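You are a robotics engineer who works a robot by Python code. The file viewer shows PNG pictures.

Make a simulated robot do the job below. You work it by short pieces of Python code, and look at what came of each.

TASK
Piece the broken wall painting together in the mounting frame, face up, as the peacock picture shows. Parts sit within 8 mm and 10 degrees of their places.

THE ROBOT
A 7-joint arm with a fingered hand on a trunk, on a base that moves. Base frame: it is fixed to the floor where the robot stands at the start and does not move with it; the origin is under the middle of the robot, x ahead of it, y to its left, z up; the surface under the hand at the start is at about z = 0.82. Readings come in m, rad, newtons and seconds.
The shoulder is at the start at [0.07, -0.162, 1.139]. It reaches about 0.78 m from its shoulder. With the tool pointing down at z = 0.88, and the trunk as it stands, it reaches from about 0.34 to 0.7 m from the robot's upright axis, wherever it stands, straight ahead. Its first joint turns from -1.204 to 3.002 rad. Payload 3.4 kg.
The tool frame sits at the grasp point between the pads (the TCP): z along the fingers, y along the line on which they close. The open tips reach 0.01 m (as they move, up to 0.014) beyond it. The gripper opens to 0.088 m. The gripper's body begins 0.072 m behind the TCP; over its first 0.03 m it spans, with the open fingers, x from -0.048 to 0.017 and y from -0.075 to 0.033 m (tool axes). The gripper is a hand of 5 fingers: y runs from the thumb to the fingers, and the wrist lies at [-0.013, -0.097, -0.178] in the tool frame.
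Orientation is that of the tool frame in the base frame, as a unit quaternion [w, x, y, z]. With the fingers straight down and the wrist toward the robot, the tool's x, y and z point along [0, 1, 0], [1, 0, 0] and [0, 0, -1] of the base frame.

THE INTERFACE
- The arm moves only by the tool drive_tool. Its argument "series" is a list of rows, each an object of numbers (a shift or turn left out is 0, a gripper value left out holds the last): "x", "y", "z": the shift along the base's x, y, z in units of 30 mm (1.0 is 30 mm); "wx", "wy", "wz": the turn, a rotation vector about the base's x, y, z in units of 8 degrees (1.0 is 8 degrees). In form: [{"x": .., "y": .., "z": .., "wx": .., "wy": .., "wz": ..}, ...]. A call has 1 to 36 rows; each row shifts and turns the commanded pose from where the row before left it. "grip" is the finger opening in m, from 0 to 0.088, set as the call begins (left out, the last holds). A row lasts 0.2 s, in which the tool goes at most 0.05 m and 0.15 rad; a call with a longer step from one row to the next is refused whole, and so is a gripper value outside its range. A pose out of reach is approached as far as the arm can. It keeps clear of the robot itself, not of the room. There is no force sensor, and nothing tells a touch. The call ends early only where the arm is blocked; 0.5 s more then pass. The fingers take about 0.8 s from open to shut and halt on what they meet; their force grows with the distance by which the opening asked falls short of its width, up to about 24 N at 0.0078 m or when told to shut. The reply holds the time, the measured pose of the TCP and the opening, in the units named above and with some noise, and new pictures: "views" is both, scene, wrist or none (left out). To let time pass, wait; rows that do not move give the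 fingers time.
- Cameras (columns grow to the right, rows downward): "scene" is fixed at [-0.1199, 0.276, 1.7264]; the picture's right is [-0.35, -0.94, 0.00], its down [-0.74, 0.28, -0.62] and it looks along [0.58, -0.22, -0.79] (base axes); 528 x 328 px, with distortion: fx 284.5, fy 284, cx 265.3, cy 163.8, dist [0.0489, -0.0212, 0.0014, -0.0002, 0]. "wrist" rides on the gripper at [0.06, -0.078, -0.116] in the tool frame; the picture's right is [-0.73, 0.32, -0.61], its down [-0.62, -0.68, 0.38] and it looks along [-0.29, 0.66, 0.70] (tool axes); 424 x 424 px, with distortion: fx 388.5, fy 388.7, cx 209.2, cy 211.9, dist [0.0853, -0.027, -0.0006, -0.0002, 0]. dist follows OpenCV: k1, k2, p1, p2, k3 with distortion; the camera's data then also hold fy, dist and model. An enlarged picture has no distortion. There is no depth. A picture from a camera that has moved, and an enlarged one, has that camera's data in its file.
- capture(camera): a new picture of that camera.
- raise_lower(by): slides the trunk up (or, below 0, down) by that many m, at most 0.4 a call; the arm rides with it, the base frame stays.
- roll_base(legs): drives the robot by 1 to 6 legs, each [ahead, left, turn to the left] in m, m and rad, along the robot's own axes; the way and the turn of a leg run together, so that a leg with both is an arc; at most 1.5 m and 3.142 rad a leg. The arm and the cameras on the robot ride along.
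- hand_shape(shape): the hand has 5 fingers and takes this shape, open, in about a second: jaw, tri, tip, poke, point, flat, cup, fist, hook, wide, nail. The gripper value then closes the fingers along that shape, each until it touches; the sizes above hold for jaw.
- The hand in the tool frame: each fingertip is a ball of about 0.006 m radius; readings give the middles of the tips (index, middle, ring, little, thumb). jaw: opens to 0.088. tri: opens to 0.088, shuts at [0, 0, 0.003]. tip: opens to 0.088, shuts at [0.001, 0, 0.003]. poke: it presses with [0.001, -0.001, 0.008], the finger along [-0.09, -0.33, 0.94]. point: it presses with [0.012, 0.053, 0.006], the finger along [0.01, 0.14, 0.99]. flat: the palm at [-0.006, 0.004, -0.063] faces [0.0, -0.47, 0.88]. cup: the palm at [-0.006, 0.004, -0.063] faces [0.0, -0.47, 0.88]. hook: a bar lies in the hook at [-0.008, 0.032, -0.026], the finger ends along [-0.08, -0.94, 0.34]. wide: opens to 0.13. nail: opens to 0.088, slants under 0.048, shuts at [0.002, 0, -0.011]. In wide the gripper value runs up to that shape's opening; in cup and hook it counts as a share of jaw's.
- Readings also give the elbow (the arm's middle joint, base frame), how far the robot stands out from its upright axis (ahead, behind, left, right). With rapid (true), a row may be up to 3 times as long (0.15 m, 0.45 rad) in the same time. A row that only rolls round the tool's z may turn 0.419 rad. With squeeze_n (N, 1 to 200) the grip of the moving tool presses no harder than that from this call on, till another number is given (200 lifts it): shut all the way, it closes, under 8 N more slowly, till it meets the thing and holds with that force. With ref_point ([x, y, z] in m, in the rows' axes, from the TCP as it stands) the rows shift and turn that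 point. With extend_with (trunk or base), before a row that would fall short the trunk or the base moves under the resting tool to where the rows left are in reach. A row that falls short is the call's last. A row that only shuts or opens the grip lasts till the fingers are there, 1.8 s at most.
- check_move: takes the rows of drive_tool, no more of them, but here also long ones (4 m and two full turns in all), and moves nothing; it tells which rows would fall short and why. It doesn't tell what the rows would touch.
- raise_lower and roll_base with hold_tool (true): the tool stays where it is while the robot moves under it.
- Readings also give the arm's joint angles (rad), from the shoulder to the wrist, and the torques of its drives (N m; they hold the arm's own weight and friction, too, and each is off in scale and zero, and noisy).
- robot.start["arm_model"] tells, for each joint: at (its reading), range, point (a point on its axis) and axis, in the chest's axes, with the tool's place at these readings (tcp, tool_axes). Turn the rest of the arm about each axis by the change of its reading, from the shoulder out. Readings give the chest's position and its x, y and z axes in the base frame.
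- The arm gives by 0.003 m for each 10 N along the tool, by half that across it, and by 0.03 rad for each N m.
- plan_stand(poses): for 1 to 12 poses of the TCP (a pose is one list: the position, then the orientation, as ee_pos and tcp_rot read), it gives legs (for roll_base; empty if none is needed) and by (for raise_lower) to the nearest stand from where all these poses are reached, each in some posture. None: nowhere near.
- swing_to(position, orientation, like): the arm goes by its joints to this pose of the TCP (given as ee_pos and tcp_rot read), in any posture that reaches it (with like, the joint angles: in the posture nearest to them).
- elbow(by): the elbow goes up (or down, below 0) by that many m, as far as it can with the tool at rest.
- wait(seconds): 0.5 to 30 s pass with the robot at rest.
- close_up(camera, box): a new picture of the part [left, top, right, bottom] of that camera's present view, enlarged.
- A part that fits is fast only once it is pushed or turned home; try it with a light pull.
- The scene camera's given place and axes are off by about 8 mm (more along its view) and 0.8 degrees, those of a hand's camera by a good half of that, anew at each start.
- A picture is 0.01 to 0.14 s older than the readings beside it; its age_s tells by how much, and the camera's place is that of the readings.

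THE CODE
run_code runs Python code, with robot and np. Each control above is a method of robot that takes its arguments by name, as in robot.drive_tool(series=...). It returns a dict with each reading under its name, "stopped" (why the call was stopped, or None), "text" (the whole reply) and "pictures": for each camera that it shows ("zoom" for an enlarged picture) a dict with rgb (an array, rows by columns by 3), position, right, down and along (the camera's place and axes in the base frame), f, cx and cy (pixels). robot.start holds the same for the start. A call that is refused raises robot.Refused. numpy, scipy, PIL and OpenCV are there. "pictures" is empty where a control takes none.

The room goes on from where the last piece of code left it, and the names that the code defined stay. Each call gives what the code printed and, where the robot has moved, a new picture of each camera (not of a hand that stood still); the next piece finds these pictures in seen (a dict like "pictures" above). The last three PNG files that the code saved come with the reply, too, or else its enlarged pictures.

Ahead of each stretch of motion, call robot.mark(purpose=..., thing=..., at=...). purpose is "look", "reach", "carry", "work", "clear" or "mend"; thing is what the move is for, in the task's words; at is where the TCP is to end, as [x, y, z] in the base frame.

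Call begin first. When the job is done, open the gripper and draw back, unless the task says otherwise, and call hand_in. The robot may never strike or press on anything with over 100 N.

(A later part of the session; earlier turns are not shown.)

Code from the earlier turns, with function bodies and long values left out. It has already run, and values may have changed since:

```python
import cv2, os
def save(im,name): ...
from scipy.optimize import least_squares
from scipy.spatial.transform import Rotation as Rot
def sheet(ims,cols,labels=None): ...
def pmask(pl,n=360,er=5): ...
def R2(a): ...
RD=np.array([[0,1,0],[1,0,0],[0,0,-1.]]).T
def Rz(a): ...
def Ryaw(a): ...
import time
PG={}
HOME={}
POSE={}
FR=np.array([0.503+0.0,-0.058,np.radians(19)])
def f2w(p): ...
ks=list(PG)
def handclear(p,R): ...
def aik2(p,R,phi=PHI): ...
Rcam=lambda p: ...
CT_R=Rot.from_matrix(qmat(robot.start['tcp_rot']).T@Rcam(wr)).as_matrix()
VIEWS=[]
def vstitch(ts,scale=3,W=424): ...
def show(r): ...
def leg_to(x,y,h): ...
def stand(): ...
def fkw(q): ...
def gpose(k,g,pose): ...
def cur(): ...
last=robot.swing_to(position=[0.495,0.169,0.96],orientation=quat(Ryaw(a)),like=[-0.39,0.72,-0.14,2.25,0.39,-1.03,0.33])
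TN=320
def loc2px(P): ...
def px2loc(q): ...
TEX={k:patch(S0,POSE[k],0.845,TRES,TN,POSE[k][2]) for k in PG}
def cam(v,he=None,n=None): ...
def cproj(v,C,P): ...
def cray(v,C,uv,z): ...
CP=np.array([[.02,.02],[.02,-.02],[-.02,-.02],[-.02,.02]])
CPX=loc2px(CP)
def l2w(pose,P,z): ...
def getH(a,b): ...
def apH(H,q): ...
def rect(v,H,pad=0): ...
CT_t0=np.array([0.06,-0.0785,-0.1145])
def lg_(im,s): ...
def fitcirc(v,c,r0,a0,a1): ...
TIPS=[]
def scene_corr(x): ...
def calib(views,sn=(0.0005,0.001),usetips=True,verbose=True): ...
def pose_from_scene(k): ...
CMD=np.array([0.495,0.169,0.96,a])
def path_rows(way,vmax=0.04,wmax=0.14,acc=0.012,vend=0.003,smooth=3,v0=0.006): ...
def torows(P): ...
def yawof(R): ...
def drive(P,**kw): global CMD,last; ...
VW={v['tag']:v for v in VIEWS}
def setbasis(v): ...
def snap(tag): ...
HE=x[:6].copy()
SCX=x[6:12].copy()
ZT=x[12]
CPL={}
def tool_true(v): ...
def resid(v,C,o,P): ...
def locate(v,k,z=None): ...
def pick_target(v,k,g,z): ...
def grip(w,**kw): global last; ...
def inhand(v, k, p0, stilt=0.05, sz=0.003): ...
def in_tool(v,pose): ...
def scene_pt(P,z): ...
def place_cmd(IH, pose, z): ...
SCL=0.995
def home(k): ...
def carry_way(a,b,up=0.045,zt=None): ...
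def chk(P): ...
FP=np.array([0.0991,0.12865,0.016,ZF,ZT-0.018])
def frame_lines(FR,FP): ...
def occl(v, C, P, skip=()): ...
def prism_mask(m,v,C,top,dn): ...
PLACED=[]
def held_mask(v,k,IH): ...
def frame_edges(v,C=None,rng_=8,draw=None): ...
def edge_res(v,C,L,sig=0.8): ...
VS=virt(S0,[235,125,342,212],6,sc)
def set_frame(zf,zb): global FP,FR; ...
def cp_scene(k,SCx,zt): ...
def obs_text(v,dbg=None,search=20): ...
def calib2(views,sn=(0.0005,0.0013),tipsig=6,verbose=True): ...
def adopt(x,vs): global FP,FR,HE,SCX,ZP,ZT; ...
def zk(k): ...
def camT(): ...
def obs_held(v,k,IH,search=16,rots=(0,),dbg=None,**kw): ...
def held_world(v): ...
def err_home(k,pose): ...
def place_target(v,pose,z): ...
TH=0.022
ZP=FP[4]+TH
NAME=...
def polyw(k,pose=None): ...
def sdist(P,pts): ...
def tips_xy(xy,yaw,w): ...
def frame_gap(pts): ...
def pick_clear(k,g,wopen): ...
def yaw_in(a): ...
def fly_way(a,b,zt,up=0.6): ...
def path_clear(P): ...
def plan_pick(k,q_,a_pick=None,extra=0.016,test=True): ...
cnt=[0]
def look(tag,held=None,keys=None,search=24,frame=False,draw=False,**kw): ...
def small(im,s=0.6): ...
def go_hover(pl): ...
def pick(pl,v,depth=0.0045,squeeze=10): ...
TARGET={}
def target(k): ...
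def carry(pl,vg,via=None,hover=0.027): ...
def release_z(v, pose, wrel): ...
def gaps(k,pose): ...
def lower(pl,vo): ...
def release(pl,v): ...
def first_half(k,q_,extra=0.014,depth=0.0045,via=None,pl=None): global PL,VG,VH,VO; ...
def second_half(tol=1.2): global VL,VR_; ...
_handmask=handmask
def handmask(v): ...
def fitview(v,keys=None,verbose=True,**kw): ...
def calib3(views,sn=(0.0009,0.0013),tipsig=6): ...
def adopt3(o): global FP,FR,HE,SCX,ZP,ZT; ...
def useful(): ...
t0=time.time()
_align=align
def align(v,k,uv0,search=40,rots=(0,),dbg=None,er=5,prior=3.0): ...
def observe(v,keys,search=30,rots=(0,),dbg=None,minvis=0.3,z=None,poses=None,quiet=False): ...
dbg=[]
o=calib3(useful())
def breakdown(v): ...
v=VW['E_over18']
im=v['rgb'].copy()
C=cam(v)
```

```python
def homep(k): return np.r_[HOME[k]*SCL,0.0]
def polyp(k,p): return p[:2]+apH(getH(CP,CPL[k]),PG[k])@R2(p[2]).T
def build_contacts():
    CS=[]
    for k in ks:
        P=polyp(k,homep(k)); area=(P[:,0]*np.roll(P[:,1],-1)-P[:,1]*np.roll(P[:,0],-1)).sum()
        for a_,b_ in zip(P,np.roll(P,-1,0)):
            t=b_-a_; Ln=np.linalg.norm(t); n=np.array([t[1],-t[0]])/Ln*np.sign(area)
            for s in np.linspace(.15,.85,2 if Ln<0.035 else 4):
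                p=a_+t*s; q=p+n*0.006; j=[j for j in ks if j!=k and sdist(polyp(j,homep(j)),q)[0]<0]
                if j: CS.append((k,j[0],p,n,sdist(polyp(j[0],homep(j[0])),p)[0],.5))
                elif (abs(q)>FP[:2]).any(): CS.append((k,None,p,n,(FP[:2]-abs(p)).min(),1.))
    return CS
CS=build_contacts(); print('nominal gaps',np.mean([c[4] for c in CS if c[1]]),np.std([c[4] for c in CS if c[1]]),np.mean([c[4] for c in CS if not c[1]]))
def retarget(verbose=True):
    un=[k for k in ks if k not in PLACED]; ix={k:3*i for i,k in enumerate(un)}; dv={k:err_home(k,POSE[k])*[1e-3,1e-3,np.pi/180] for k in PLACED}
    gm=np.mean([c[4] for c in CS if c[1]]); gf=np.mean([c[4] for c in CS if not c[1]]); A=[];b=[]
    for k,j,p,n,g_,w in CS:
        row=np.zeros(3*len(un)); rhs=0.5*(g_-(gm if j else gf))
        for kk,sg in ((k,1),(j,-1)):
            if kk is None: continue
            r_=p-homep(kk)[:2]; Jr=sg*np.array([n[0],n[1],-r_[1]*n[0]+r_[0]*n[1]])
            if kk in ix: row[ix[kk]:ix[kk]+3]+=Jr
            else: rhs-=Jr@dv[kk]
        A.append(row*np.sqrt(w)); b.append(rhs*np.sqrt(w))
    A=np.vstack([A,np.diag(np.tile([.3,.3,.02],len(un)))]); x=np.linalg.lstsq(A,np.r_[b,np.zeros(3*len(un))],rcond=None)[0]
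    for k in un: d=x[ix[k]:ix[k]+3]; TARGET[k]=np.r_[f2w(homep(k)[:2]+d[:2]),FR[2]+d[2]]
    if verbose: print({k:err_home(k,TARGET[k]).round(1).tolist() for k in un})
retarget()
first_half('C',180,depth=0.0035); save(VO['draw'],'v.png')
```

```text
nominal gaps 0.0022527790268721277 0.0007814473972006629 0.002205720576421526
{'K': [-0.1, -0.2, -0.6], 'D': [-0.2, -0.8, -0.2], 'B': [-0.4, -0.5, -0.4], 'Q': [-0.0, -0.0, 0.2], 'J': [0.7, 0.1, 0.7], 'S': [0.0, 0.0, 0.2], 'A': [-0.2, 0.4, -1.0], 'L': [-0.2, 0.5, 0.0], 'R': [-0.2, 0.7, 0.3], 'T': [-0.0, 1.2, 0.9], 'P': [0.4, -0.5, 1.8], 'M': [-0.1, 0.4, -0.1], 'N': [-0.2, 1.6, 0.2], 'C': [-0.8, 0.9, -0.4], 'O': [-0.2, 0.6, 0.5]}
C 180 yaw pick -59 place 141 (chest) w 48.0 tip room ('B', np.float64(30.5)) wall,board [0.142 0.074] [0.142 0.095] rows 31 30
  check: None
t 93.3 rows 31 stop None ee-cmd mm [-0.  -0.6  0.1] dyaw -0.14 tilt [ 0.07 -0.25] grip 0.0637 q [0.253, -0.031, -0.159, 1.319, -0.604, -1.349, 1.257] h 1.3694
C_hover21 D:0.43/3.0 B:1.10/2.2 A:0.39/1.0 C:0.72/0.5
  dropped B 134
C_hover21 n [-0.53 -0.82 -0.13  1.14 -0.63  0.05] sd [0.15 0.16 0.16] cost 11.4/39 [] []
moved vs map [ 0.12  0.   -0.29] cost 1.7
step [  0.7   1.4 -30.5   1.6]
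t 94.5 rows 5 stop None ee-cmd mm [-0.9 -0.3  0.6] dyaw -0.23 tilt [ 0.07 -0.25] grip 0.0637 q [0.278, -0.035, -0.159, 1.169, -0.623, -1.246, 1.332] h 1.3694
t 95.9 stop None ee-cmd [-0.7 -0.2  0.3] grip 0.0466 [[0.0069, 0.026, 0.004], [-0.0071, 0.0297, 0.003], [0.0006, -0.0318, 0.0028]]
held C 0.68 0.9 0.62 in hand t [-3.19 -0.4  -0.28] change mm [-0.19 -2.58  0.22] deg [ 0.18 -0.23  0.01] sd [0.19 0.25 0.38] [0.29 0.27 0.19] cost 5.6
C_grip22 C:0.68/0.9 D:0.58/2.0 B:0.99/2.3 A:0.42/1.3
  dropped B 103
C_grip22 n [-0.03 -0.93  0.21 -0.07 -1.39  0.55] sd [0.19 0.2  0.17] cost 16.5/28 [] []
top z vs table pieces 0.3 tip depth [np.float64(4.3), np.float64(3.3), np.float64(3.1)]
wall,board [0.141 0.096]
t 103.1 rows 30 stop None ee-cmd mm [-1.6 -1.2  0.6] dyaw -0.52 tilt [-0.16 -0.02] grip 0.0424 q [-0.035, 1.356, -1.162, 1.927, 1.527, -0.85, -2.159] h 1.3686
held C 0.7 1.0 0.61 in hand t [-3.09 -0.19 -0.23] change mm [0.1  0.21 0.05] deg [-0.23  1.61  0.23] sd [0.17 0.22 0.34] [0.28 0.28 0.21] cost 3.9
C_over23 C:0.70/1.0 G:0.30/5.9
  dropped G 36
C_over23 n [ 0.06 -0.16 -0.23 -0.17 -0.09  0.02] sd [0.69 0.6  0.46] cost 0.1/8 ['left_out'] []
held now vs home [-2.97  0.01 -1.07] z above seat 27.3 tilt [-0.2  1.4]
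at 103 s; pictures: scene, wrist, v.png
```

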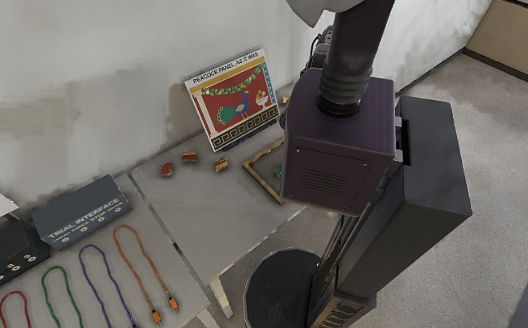

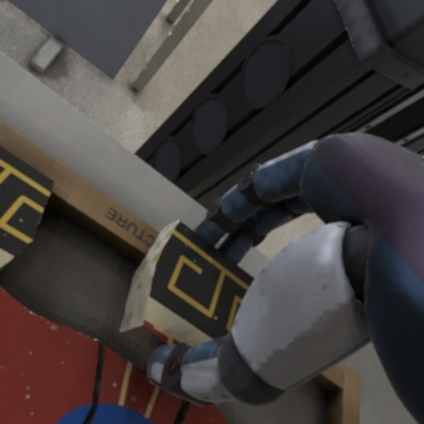

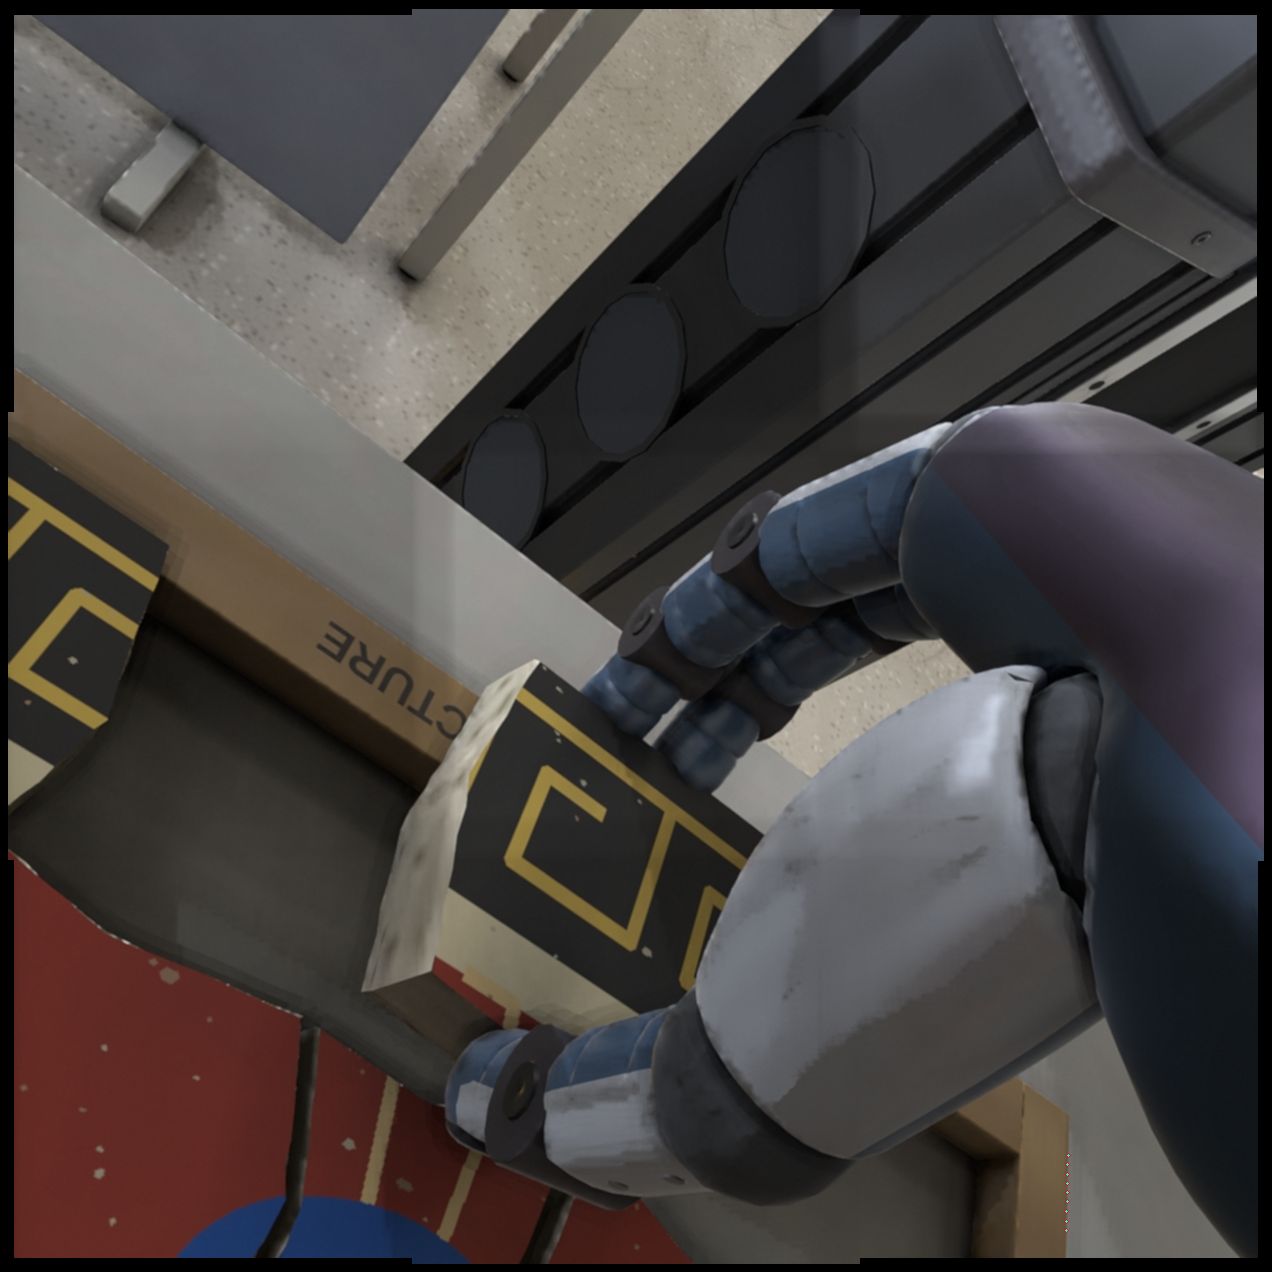

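```python
import inspect
def coarse_n(v):
    # shift of the hand that lays the known edges on the picture's edges
    C=cam(v,None,np.zeros(6)); m=handmask(v).copy()
    if 'held' in v: m|=held_mask(v,*v['held'])
    m0=cv2.dilate(m,np.ones((31,31),np.uint8))
    for k in v['placed']: prism_mask(m,v,C,l2w(POSE[k],PG[k],ZP),np.array([0,0,-TH]))
    m1=cv2.dilate(m,np.ones((31,31),np.uint8)); segs=[(a_,b_,m1) for nm,(a_,b_) in frame_lines(FR,FP).items() if not nm.endswith('bot')]
    for k in ks:
        if k==v.get('held',[0])[0]: continue
        P=np.c_[polyw(k),np.full(len(PG[k]),zk(k))]; segs+=[(a_,b_,m0) for a_,b_ in zip(P,np.roll(P,-1,0))]
    PP=[];NN=[]
    for a_,b_,mm in segs:
        n=int(np.linalg.norm(b_-a_)/0.003); P=a_+(b_-a_)*((np.arange(n)+.5)/n)[:,None]; v['om']=mm; P=P[((P-C[1])@C[0][:,2])>0.05]
        if len(P): P=P[~occl(v,C,P)]
        if len(P): t=cproj(v,C,P+(b_-a_)*.01)-cproj(v,C,P); t/=np.linalg.norm(t,axis=1)[:,None]; PP.append(P); NN.append(t[:,::-1]*[1,-1])
    if not PP: return np.zeros(6)
    PP=np.vstack(PP); NN=np.vstack(NN); im=lg_(v['rgb'],2.5); gy,gx=np.gradient(im,axis=(0,1)); best=None
    Gd=np.stack(np.meshgrid(np.arange(-4,4.1,.5),np.arange(-4,4.1,.5),np.arange(-2,2.1,.5)),-1).reshape(-1,3)*1e-3
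    uv=np.clip(np.round(cproj(v,C,PP[None]-Gd[:,None])).astype(int),0,1271); g_=gx[uv[...,1],uv[...,0]]*NN[None,:,:1]+gy[uv[...,1],uv[...,0]]*NN[None,:,1:]
    s=np.sqrt(np.minimum(np.linalg.norm(g_,axis=-1),0.6)).sum(1)-(((Gd-(v['cmd'][:3]-v['rd']['ee_pos'])*.5)/[.002,.002,.0012])**2).sum(1)*1.0
    return np.r_[Gd[s.argmax()],0,0,0]
src=inspect.getsource(_align) if False else None
def align_part(v,k,uv0,dbg=None):
    # rigid-leaning alignment that also takes small visible parts
    global pmask
    H=getH(CPX,uv0); vi=cv2.warpPerspective(1-handmask(v),H,(TN,TN),flags=cv2.INTER_NEAREST|cv2.WARP_INVERSE_MAP); m=pmask(loc2px(PG[k]),TN,5); fr_=(vi*m).sum()/m.sum()
    if fr_<0.10: return None
    if fr_>=0.45: return _align(v,k,uv0,search=0,dbg=dbg)
    _p=pmask; vi2=cv2.dilate(vi,np.ones((9,9),np.uint8))
    try:
        pmask=lambda pl,n=360,er=5:_p(pl,n,er)*vi2
        o=_align(v,k,uv0,search=0,dbg=dbg,prior=1.5)
    finally: pmask=_p
    if o:
        o['vis']=fr_; Cv=np.linalg.inv(o['L'].T@o['L'])*3; o['L']=np.linalg.cholesky(np.linalg.inv(Cv)).T
    return o
def landmarks(v,dbg=None):
    C=cam(v); hk=v.get('held',[0])[0]
    for k in ks:
        if k==hk: continue
        v['obs'].pop(k,None); P=l2w(POSE[k],CPL[k],zk(k))
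        if ((P-C[1])@C[0][:,2]).min()<0.05: continue
        uv=cproj(v,C,P)
        if (uv.max(0)<-100).any() or (uv.min(0)>1372).any(): continue
        o=align_part(v,k,uv,dbg)
        if o and o['res']<1.3 and np.linalg.norm(apH(o['Hi'],uv).mean(0)-TN/2)<14: v['obs'][k]=o
def solve_view(v):
    v['n']=coarse_n(v); n0=v['n'][:3]*1e3
    landmarks(v); obs_text(v,search=0); frame_edges(v,None,7); fitview(v,verbose=False,sn=(0.0011,0.0015))
    dbg=[]; landmarks(v,dbg); d2=v['rgb'].copy(); frame_edges(v,None,4,d2); print(v['tag'],'coarse',n0,' '.join(f"{k}:{o['res']:.2f}/{o['vis']:.2f}" for k,o in v['obs'].items())); fitview(v,sn=(0.0011,0.0015)); v['dbg']=dbg; C=cam(v)
    for k in ks:
        if k==v.get('held',[0])[0]: continue
        P=np.c_[polyw(k),np.full(len(PG[k]),zk(k))]
        if ((P-C[1])@C[0][:,2]).min()>0.03: cv2.polylines(d2,[np.round(cproj(v,C,P)*8).astype(np.int32)],True,(0,255,255) if k in v['obs'] else (255,160,0),1,cv2.LINE_AA,3)
    v['draw']=d2
def look(tag,held=None,keys=None,search=24,frame=False,draw=False,**kw):
    cnt[0]+=1; v=snap(f'{tag}{cnt[0]}'); v['placed']=list(PLACED)
    if held: obs_held(v,held[0],held[1],search=search,**kw); v['hm']=handmask(v)|held_mask(v,*v['held'])
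    solve_view(v); return v
solve_view(VO); place_target(VO,target('C'),ZP); save(VO['draw'],'v.png'); save(sheet(VO['dbg'],4),'d.png')
```

```text
C_over23 coarse [ 2.5  1.  -0.5] C:0.70/0.61 H:0.92/0.38 G:0.28/0.42 I:0.76/0.25
C_over23 n [ 2.53  0.82 -0.34  0.58 -0.42  0.68] sd [0.17 0.14 0.22] cost 14.7/51 ['foot_in', 'foot_out', 'foot_bot', 'left_in', 'left_out', 'left_bot'] []
held now vs home [-0.31  0.12 -1.03] z above seat 27.2 tilt [-0.2  1.3]
at 103 s; pictures: v.png, d.png
```

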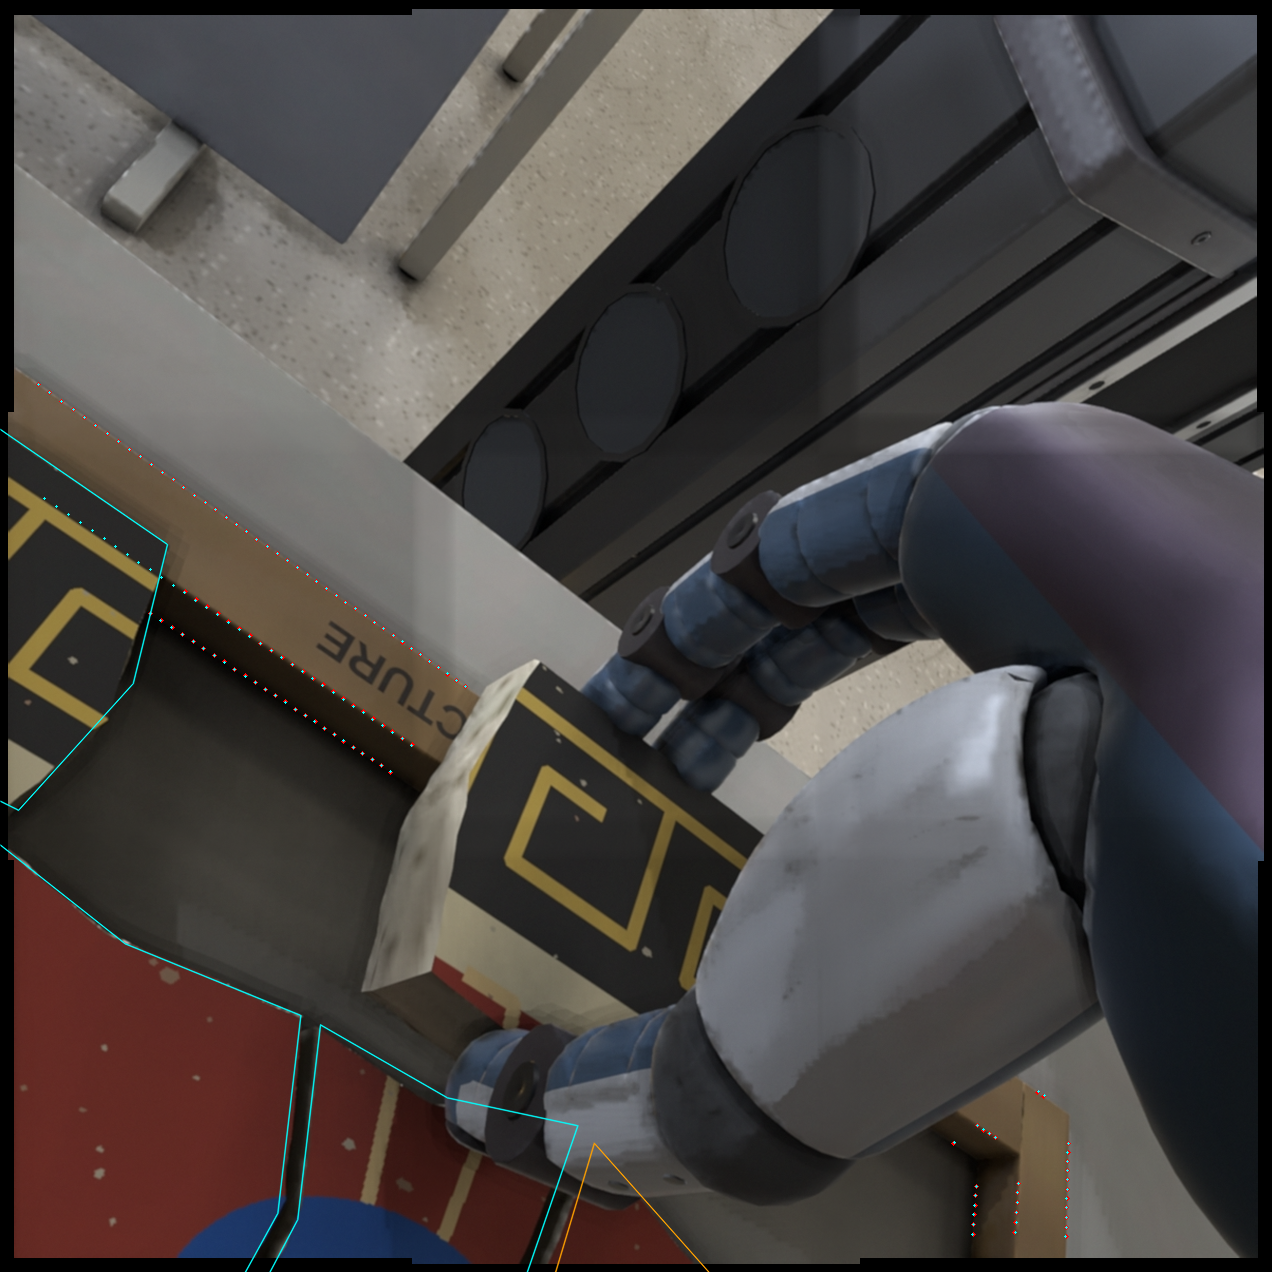

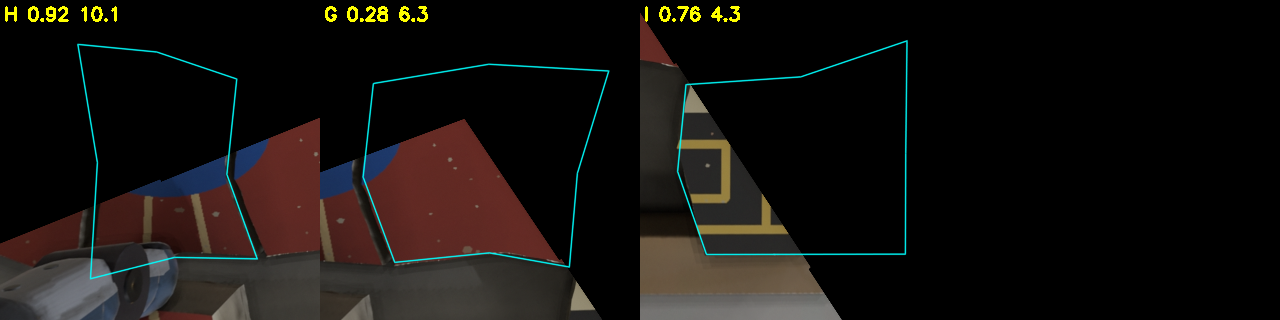

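```python
_snap2=snap
def snap(tag):
    v=_snap2(tag); v['ee_raw']=v['rd']['ee_pos']; v['rd']['ee_pos']=(0.35*np.array(v['ee_raw'])+0.65*CMD[:3]).tolist(); setbasis(v); return v
VL=lower(PL,VO); save(VL['draw'],'v.png'); print(last['joint torques'],VO['rd']['joint torques'])
```

```text
held now vs home [-0.31  0.12 -1.03] z above seat 27.2 tilt [-0.2  1.3]
release height 10.6 (H) gaps {'F': 4.6, 'H': -0.4, 'G': 4.0, 'fr': 1.8} step [ -0.7   0.5 -16.6  10.3]
t 104.5 rows 5 stop None ee-cmd mm [-0.1 -0.6 -0.7] dyaw -0.44 tilt [-0.16 -0.02] grip 0.0418 q [0.031, 1.311, -1.243, 1.864, 1.529, -0.838, -2.183] h 1.3683
held C 0.67 1.0 0.61 in hand t [-3.53 -0.01 -0.01] change mm [-0.44  0.17  0.21] deg [ 0.25  0.86 -0.69] sd [0.17 0.22 0.33] [0.27 0.27 0.2 ] cost 3.3
  dropped G 33
C_low24 coarse [1. 0. 0.] C:0.67/0.61 G:0.36/0.51 I:0.77/0.31
  dropped G 33
C_low24 n [ 1.01  0.12  0.17  0.87 -0.14 -0.21] sd [0.18 0.07 0.22] cost 4.8/35 ['foot_in', 'foot_out', 'foot_bot', 'left_in', 'left_out'] ['t2']
held now vs home [-0.82  1.55  0.19] z above seat 10.1 tilt [-0.7  2. ]
gaps now {'F': 4.5, 'H': -0.4, 'G': 4.8, 'fr': 1.6}
[0.85, 9.26, 1.18, 1.58, 0.29, -0.41, -0.01] [1.43, 9.28, 1.31, 1.54, 0.32, -0.52, 0.01]
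at 105 s; pictures: scene, wrist, v.png
```

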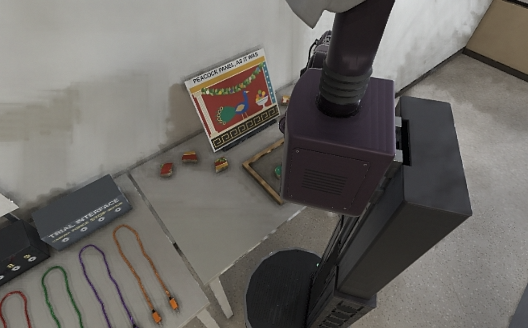

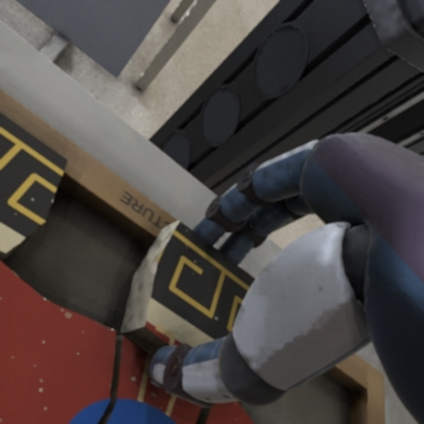

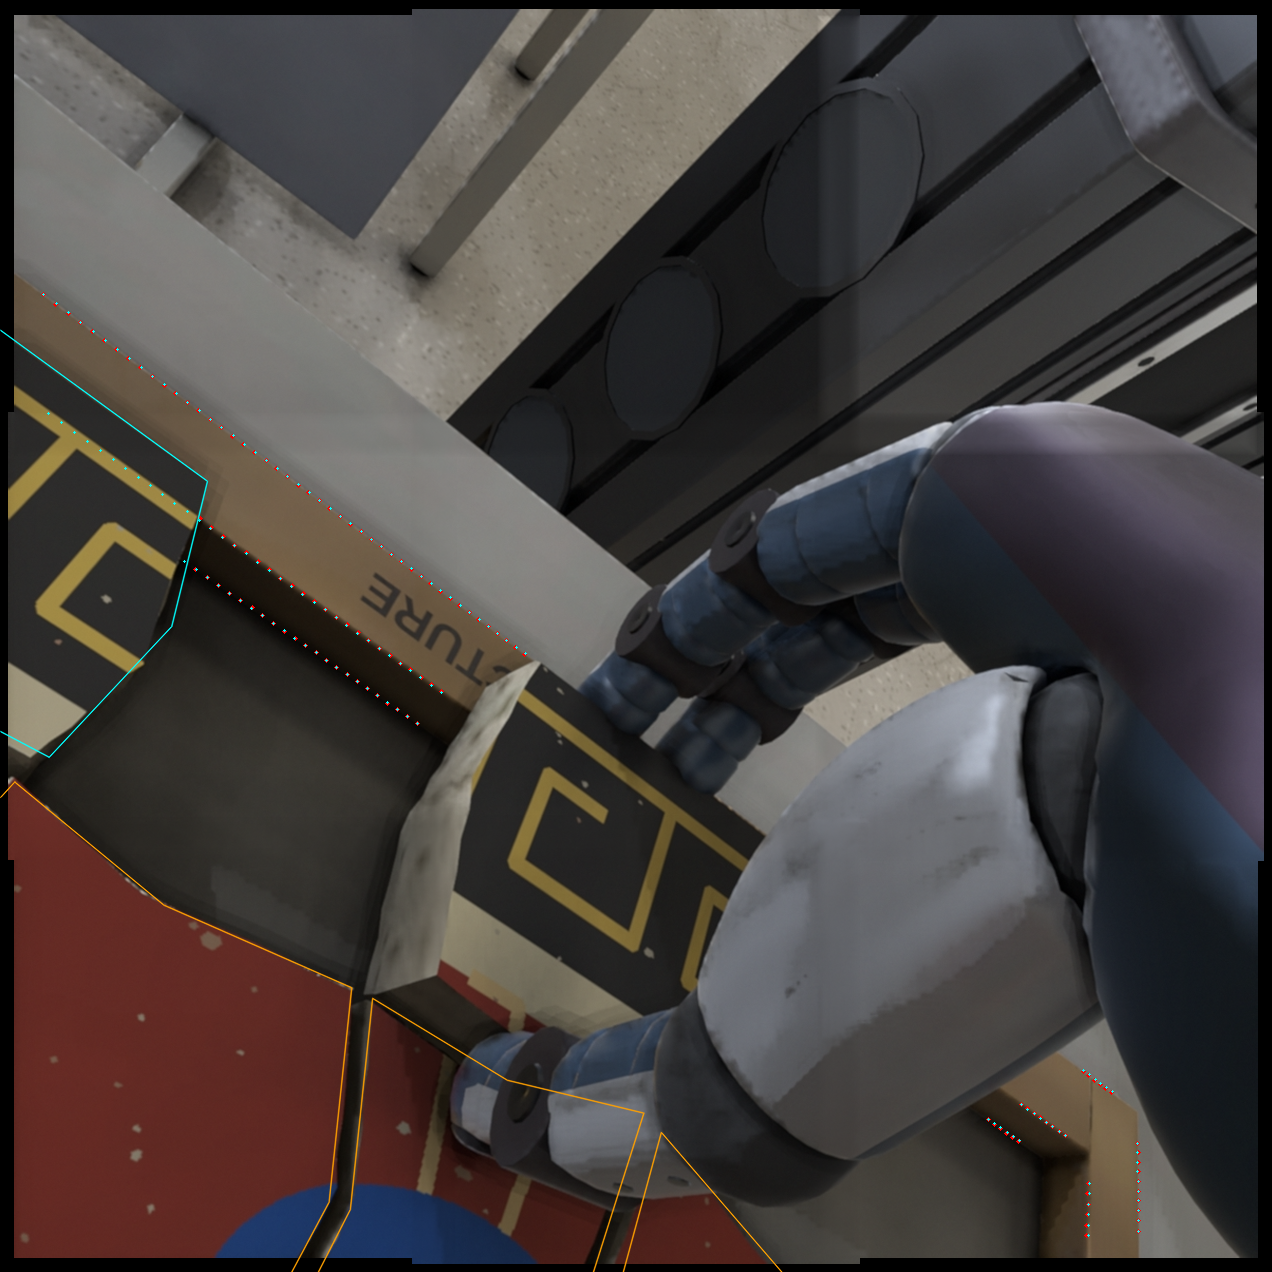

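```python
def release(pl,v,rise=0.0):
    global last,CMD
    k=pl['k']; robot.mark(purpose='clear',thing=NAME[k],at=(CMD[:3]+[0,0,.035]).tolist()); hz0=held_world(v)[1]
    if rise: drive(np.array([CMD,CMD+[0,0,rise,0],CMD+[0,0,rise,0]]),grip=pl['wrel'])
    else: grip(pl['wrel'])
    R,t=v['held'][1]; ay=np.arctan2(*(RD@R[:,0])[[1,0]])
    vr=look(k+'_rel',held=(k,(RD.T@Rz(ay),t+[0,0,hz0+rise-ZP])),search=16,rots=(-2,0,2),sz=0.003,stilt=0.03)
    hp,hz,tl=held_world(vr); POSE[k]=hp; PLACED.append(k); p,c=locate(vr,k,ZP); POSE[k]=p
    print('RESTS',k,'err',err_home(k,p),'z %.1f'%((hz-ZP)*1e3),'tilt',tl.round(1),'cost %.1f'%c,'gaps',gaps(k,p)); return vr
PL['wrel']=0.053
VR_=release(PL,VL,rise=0.0012); save(VR_['draw'],'v.png')
```

```text
t 105.4 rows 2 stop None ee-cmd mm [ 0.1 -0.   0.1] dyaw -0.44 tilt [-0.16 -0.02] grip 0.0528 q [0.031, 1.316, -1.241, 1.871, 1.529, -0.84, -2.18] h 1.3683
held C 0.7 0.6 0.82 in hand t [-0.1  -1.07 11.8 ] change mm [ 3.43 -1.06  0.55] deg [-0.08 -0.28  1.15] sd [0.19 0.24 0.41] [0.33 0.31 0.18] cost 4.2
  dropped G 34
C_rel25 coarse [1.  0.5 0.5] C:0.70/0.82 G:0.31/0.48 I:0.79/0.30
  dropped G 33
C_rel25 n [ 0.94  0.42  0.25  1.21 -0.   -0.09] sd [0.17 0.06 0.21] cost 4.4/37 ['foot_in', 'foot_out', 'foot_bot', 'left_in', 'left_out', 'left_bot'] ['t2']
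RESTS C err [ 0.29 -1.51 -0.78] z -0.2 tilt [ 0.3 -0.3] cost 5.0 gaps {'F': 4.9, 'H': -1.6, 'G': 1.3, 'fr': 3.0}
at 105 s; pictures: scene, wrist, v.png
```

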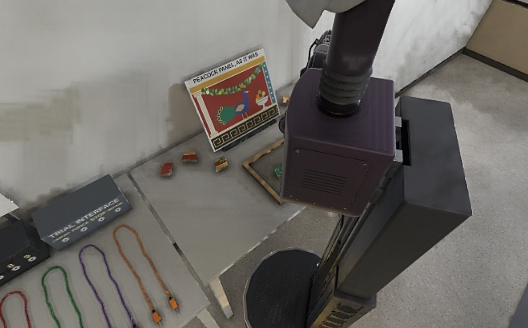

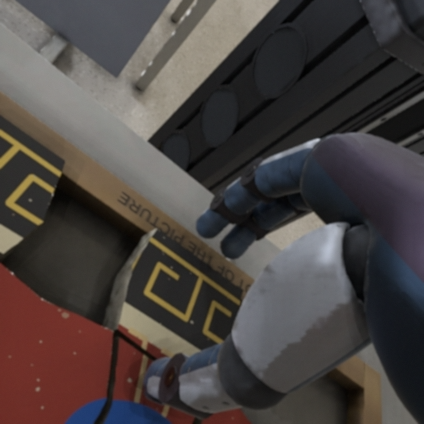

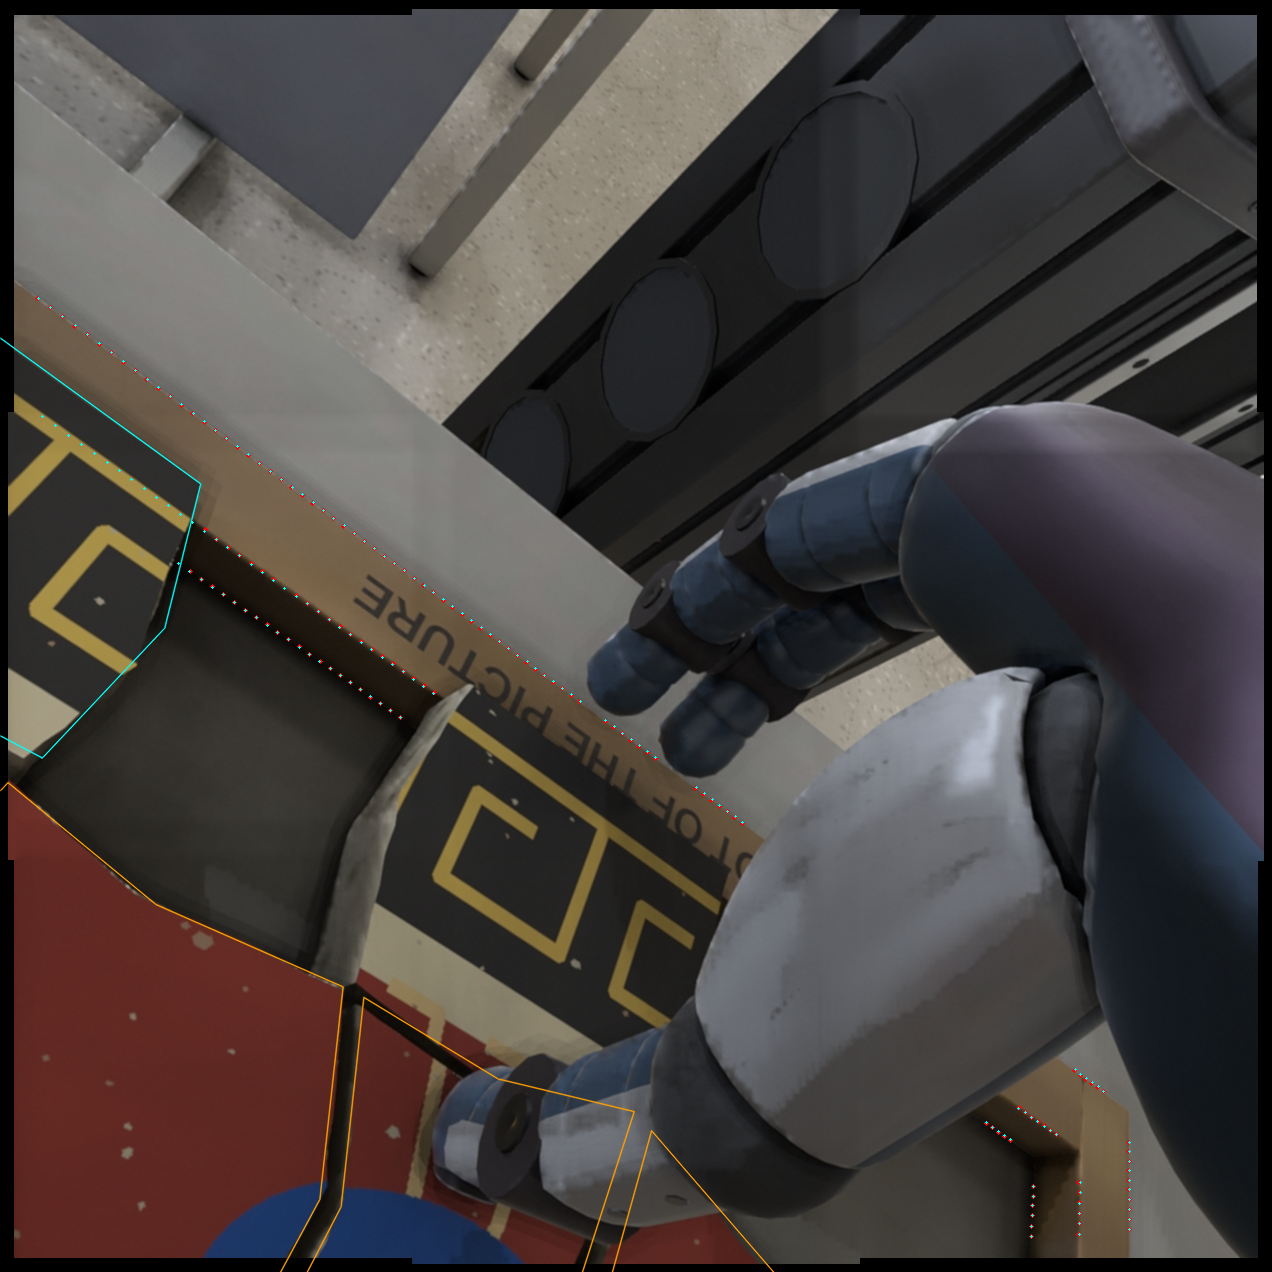

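```python
def release_z(v,pose,wrel,cl=0.0018):
    k,IH=v['held']; c=place_cmd(IH,pose,ZP); ft=np.array(v['rd']['fingertips'])[[0,1,4]]; R=Ryaw(c[3]); z=ZP+0.0002; why='floor'
    for f_ in ft:
        o=f_.copy(); o[1]=np.sign(f_[1])*(wrel/2+0.006); T=(np.array([f_,o])@R.T+c[:3]); low=c[2]-max(f_[2],0.0036)-0.006
        for j in PLACED:
            d=sdist(polyw(j),T[:,:2]).min()
            if d<0.0095 and ZP+(ZP+cl-low)>z: z=ZP+(ZP+cl-low); why=j
        if frame_gap(T[:,:2]).min()<0.008 and ZP+(FP[3]+0.001-low)>z: z=ZP+(FP[3]+0.001-low); why='frame'
    return z,why
CS=[(k,j,p,n,0.0022,w) for k,j,p,n,g_,w in CS]; retarget()
pl=plan_pick('D',180,extra=.014)
g=pl['g']; xy,a=gpose('D',g,POSE['D']); dn=np.r_[xy,ZT-.002,pl['P'][-1][3]]; xy2,a2=gpose('D',g,home('D')); ov=np.r_[xy2,ZP+.026,pl['a2']]
print([round(handclear(p[:3],Ryaw(p[3]))[1],3) for p in pl['P']])
print([round(float(handclear(p[:3],Ryaw(p[3]))[1]),3) for p in path_rows(fly_way(dn,ov,ZP+.042))])
def via_back(dv,s=0.35):
    def f(a,b,zt):
        m=np.r_[a[:2],zt,a[3]]*(1-s)+np.r_[b[:2],zt,b[3]]*s; m[:2]+=R2(FR[2])@[-dv,0]; m0=np.r_[a[:2],zt,a[3]]*.95+np.r_[b[:2],zt,b[3]]*.05; m0[:2]+=R2(FR[2])@[-dv*.5,0]; return [m0,m]
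    return f
w=fly_way(dn,ov,ZP+.042,.75); P=path_rows(w[:2]+via_back(0.05)(dn,ov,ZP+.042)+w[3:]); print([round(float(handclear(p[:3],Ryaw(p[3]))[1]),3) for p in P])
```

```text
{'K': [0.0, 0.0, -0.0], 'D': [-0.1, 0.0, -0.0], 'B': [-0.1, 0.0, -0.1], 'Q': [-0.2, 0.0, -0.1], 'J': [0.6, 0.1, 0.2], 'S': [0.0, 0.2, 0.1], 'A': [-0.2, 0.4, -0.3], 'L': [-0.2, 0.6, -0.0], 'R': [-0.3, 0.8, 0.2], 'T': [-0.0, 0.8, 0.7], 'P': [0.3, -0.3, 1.6], 'M': [0.0, -0.4, 0.2], 'N': [-0.2, 0.0, -0.5], 'O': [-0.5, -0.8, 0.4]}
D 180 yaw pick -39 place 150 (chest) w 46.5 tip room ('frame', np.float64(59.9)) wall,board [0.159 0.03 ] [0.152 0.02 ] rows 28 29
  check: None
[np.float64(0.227), np.float64(0.23), np.float64(0.234), np.float64(0.229), np.float64(0.222), np.float64(0.215), np.float64(0.21), np.float64(0.207), np.float64(0.205), np.float64(0.204), np.float64(0.204), np.float64(0.198), np.float64(0.189), np.float64(0.179), np.float64(0.17), np.float64(0.16), np.float64(0.149), np.float64(0.135), np.float64(0.122), np.float64(0.108), np.float64(0.096), np.float64(0.083), np.float64(0.071), np.float64(0.059), np.float64(0.049), np.float64(0.04), np.float64(0.034), np.float64(0.031), np.float64(0.03)]
[0.02, 0.021, 0.027, 0.036, 0.042, 0.048, 0.054, 0.06, 0.066, 0.073, 0.08, 0.088, 0.095, 0.1, 0.104, 0.107, 0.11, 0.111, 0.109, 0.103, 0.099, 0.095, 0.094, 0.093, 0.094, 0.096, 0.098, 0.1, 0.1, 0.101]
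[0.02, 0.021, 0.027, 0.047, 0.063, 0.073, 0.083, 0.092, 0.101, 0.109, 0.117, 0.125, 0.131, 0.135, 0.136, 0.137, 0.137, 0.135, 0.13, 0.121, 0.113, 0.107, 0.102, 0.098, 0.097, 0.097, 0.098, 0.099, 0.1, 0.101]
at 105 s; pictures: scene, wrist
```

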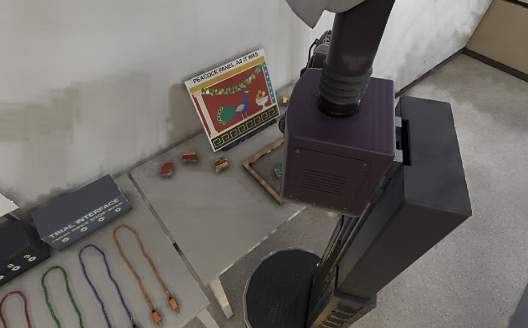

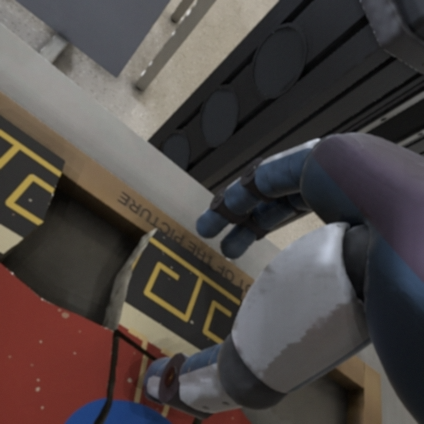

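```python
first_half('D',180,pl=pl); second_half(1.6)
```

```text
t 112.2 rows 28 stop None ee-cmd mm [-0.8  1.3 -1.6] dyaw -0.07 tilt [-0.18  0.14] grip 0.0596 q [-0.106, 0.225, -0.045, 1.735, -0.253, -1.161, 0.859] h 1.3691
D_hover26 coarse [-0.5  0.   1. ] D:0.46/0.93 B:0.37/1.00
D_hover26 n [ 0.54  0.17 -0.18  0.71  0.55  0.27] sd [0.22 0.17 0.22] cost 21.8/28 [] []
moved vs map [ 0.04  0.13 -0.8 ] cost 3.8
step [ -0.2  -0.5 -30.8   0.3]
t 113.5 rows 5 stop None ee-cmd mm [-0.9  0.3  0.1] dyaw 0.07 tilt [-0.11  0.23] grip 0.0596 q [-0.098, 0.206, -0.049, 1.613, -0.284, -1.051, 0.89] h 1.3691
t 114.9 stop None ee-cmd [-0.9  0.3  0.2] grip 0.0422 [[0.0075, 0.0252, 0.003], [-0.0069, 0.0276, 0.0023], [-0.0002, -0.0291, 0.0028]]
held D 0.6 2.0 0.69 in hand t [ 1.32 -2.21 -0.78] change mm [-0.18 -1.56  0.72] deg [ 0.3  -0.34  0.97] sd [0.24 0.33 0.51] [0.35 0.38 0.27] cost 0.9
D_grip27 coarse [1. 1. 0.] D:0.60/0.69 B:0.45/0.86
D_grip27 n [0.01 0.57 0.26 0.96 0.75 0.11] sd [0.54 0.3  0.42] cost 7.9/17 [] []
top z vs table pieces 0.3 tip depth [np.float64(3.8), np.float64(3.1), np.float64(3.6)]
wall,board [0.153 0.02 ]
t 121.6 rows 29 stop None ee-cmd mm [-1.   0.2 -0.3] dyaw -0.16 tilt [-0.19  0.12] grip 0.0404 q [0.497, 1.134, -1.278, 1.51, 1.663, -1.309, -2.429] h 1.3691
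held D 0.6 1.8 0.68 in hand t [ 1.02 -2.52 -0.52] change mm [-0.3  -0.31  0.26] deg [ 0.17  0.7  -0.51] sd [0.2  0.26 0.4 ] [0.36 0.44 0.29] cost 2.2
D_over28 coarse [-1.  -0.5 -0.5] D:0.60/0.68 H:0.62/1.00 G:0.46/1.00 C:0.79/1.00
D_over28 n [-1.25 -0.46 -0.9  -0.81 -0.21  1.33] sd [0.11 0.17 0.21] cost 17.1/51 ['top_in', 'top_out', 'foot_in', 'foot_out', 'foot_bot', 'left_bot'] []
held now vs home [-1.42  0.51  0.52] z above seat 25.7 tilt [-0.4  0.1]
held now vs home [-1.42  0.51  0.52] z above seat 25.7 tilt [-0.4  0.1]
release height 0.3 (frame) gaps {'fr': 1.7} step [  1.4   0.  -25.5  -9.1]
t 123.0 rows 6 stop None ee-cmd mm [-1.4  0.2 -0.3] dyaw -0.11 tilt [-0.45  0.15] grip 0.0404 q [0.524, 1.077, -1.354, 1.4, 1.688, -1.258, -2.485] h 1.369
held D 0.67 1.9 0.68 in hand t [ 0.91 -2.43 -0.38] change mm [-0.11  0.09  0.15] deg [-0.17  0.27 -0.16] sd [0.2  0.27 0.41] [0.37 0.45 0.3 ] cost 1.8
  dropped F 114
D_low29 coarse [-1.5 -0.5 -0.5] D:0.67/0.68 F:1.15/0.68 H:0.49/1.00 G:0.31/0.71 C:0.78/1.00
  dropped F 117
D_low29 n [-1.38 -0.25  0.02  0.34 -1.63  1.53] sd [0.15 0.14 0.15] cost 18.5/49 ['top_in', 'foot_in', 'foot_out', 'foot_bot', 'left_out'] []
held now vs home [-0.37  0.41  0.2 ] z above seat 1.0 tilt [-0.3  0.3]
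gaps now {'fr': 1.9}
t 124.4 stop None ee-cmd [-0.   0.3 -1.6] grip 0.0534 [[0.0063, 0.0318, 0.003], [-0.007, 0.0326, 0.0034], [0.0004, -0.0324, 0.0026]]
held D 0.56 1.6 0.73 in hand t [ 0.77 -2.6   0.57] change mm [-0.14 -0.16 -0.08] deg [ 0.08 -0.13 -0.15] sd [0.3  0.42 0.66] [0.45 0.47 0.29] cost 1.0
D_rel30 coarse [-1.  -1.  -0.5] D:0.56/0.73 H:0.48/1.00 G:0.35/0.71 C:0.78/1.00
D_rel30 n [-1.01 -0.67  0.05 -0.45 -0.83  2.2 ] sd [0.13 0.14 0.14] cost 23.2/51 ['top_in', 'top_out', 'foot_in', 'foot_out', 'foot_bot', 'left_out'] []
RESTS D err [ 0.7  -0.18  0.52] z -0.3 tilt [ 0.2 -0.3] cost 1.3 gaps {'fr': 0.6}
at 124 s; pictures: scene, wrist, v.png
```

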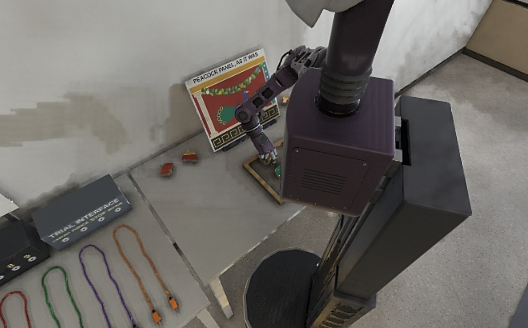

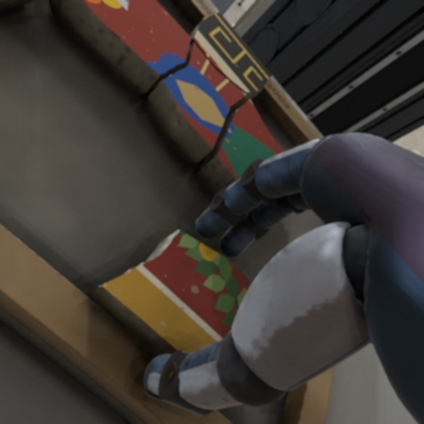

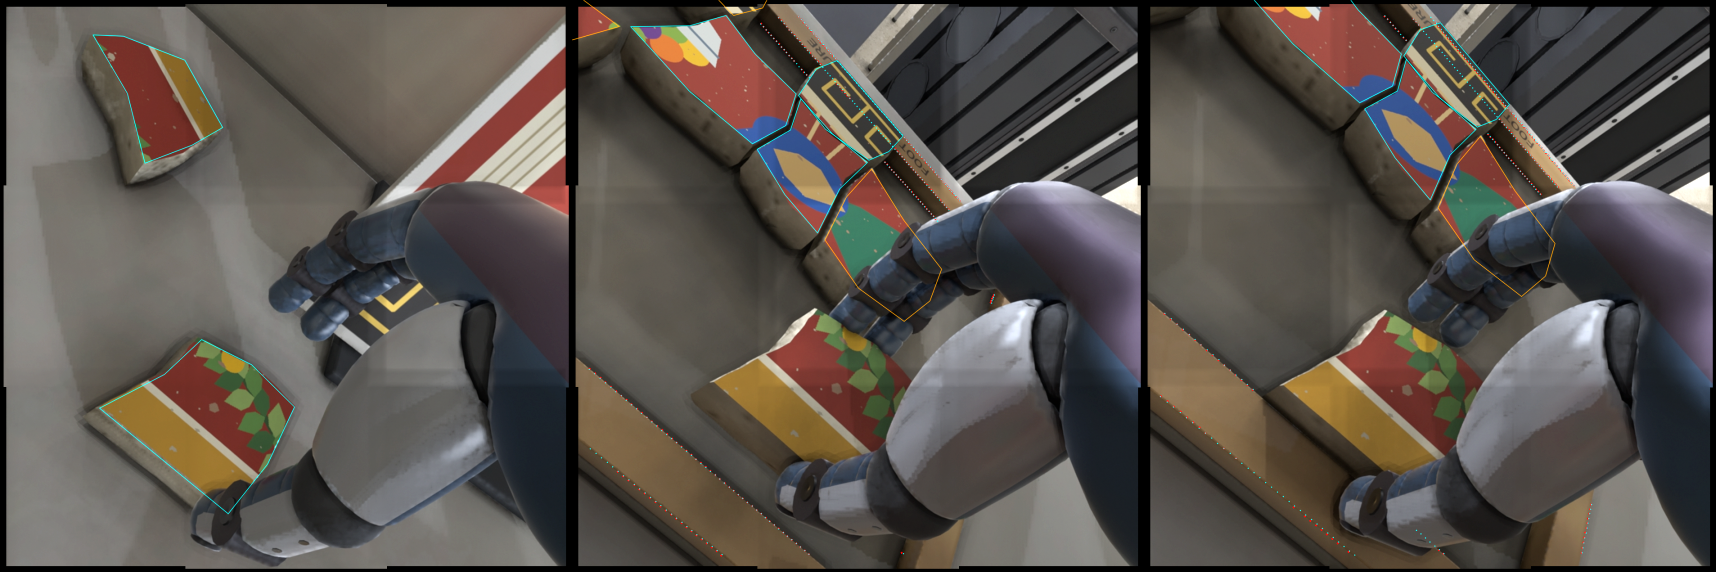

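```python
def handmask(v):
    if 'hm' in v: return v['hm']
    m=_handmask(v); cv2.fillPoly(m,[np.array([(690,960),(640,1050),(645,1170),(700,1215),(790,1228),(860,1180),(1115,1035),(1000,800)])],1)
    ft=np.array(v['rd']['fingertips']); ti,tm,tt=[cproj(v,camT(),ft[i]) for i in (0,1,4)]; s=np.clip((0.05-ft[0][1])/0.03,0,1.2)
    pts=[ti+[-38,-22],ti+[5,-75-35*s],(715-15*s,520+25*s),(770-10*s,470+20*s),(985,400),(960,640),(830,670+20*s),tm+[85,-20],tm+[10,40],ti+[-10,40]]
    cv2.fillPoly(m,[cv2.convexHull(np.array(pts).round().astype(np.int32))],1)
    pts=[tt+[-55,20],tt+[-35,-45],tt+[40,-85],(700,1000),(790,1228),tt+[170,125],tt+[-20,85]]
    cv2.fillPoly(m,[cv2.convexHull(np.array(pts).round().astype(np.int32))],1); return m
ims=[]
for t in ('D_hover26','D_over28','E_over18','F_over'):
    v=dict(VW[t]); v.pop('hm'); m=handmask(v); im=v['rgb'].copy(); cs,_=cv2.findContours(m,cv2.RETR_LIST,cv2.CHAIN_APPROX_NONE); cv2.drawContours(im,cs,-1,(255,0,0),2); ims.append(small(im[350:,300:],.45))
save(np.hstack(ims),'d.png')
def way_via(a,b,zt,vias,up=0.8):
    # vias: (share of the turn, v, u)
    w=fly_way(a,b,zt,up); return w[:2]+[np.r_[f2w([vv,-uu]),zt,a[3]+(b[3]-a[3])*s] for s,vv,uu in vias]+[b]
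def sub(Q,n): return Q[np.unique(np.round(np.linspace(0,len(Q)-1,n)).astype(int))]
pl=plan_pick('B',0,extra=.014,test=False); hov=pl['P'][-1]
pl['P']=path_rows(way_via(CMD,hov,ZP+.042,[(0.08,.078,-.07),(0.6,.11,-.27),(0.93,.25,-.29)])); print(len(pl['P']),[round(float(handclear(p[:3],Ryaw(p[3]))[1]),3) for p in pl['P']])
g=pl['g']; dn=hov-[0,0,.032,0]; xy2,a2=gpose('B',g,home('B')); ov=np.r_[xy2,ZP+.026,pl['a2']]
VB=[(0.05,.25,-.285),(0.4,.13,-.24),(0.95,.08,-.04)]
P2=path_rows(way_via(dn,ov,ZP+.042,VB)); print(len(P2),[round(float(handclear(p[:3],Ryaw(p[3]))[1]),3) for p in P2])
print(chk(np.vstack([sub(pl['P'],18),sub(P2,14),ov-[0,0,.028,0]])))
```

```text
B 0 yaw pick -69 place -36 (chest) w 39.9 tip room ('A', np.float64(50.9)) wall,board [0.049 0.015] [ 0.049 -0.008] rows 33 14
34 [0.091, 0.093, 0.1, 0.102, 0.101, 0.1, 0.1, 0.103, 0.106, 0.111, 0.118, 0.125, 0.128, 0.128, 0.125, 0.123, 0.122, 0.12, 0.118, 0.115, 0.111, 0.106, 0.1, 0.093, 0.084, 0.075, 0.067, 0.06, 0.054, 0.049, 0.045, 0.041, 0.04, 0.04]
17 [0.04, 0.04, 0.04, 0.043, 0.046, 0.051, 0.06, 0.068, 0.079, 0.09, 0.099, 0.106, 0.112, 0.115, 0.115, 0.114, 0.114]
None
at 124 s; pictures: scene, wrist, d.png
```

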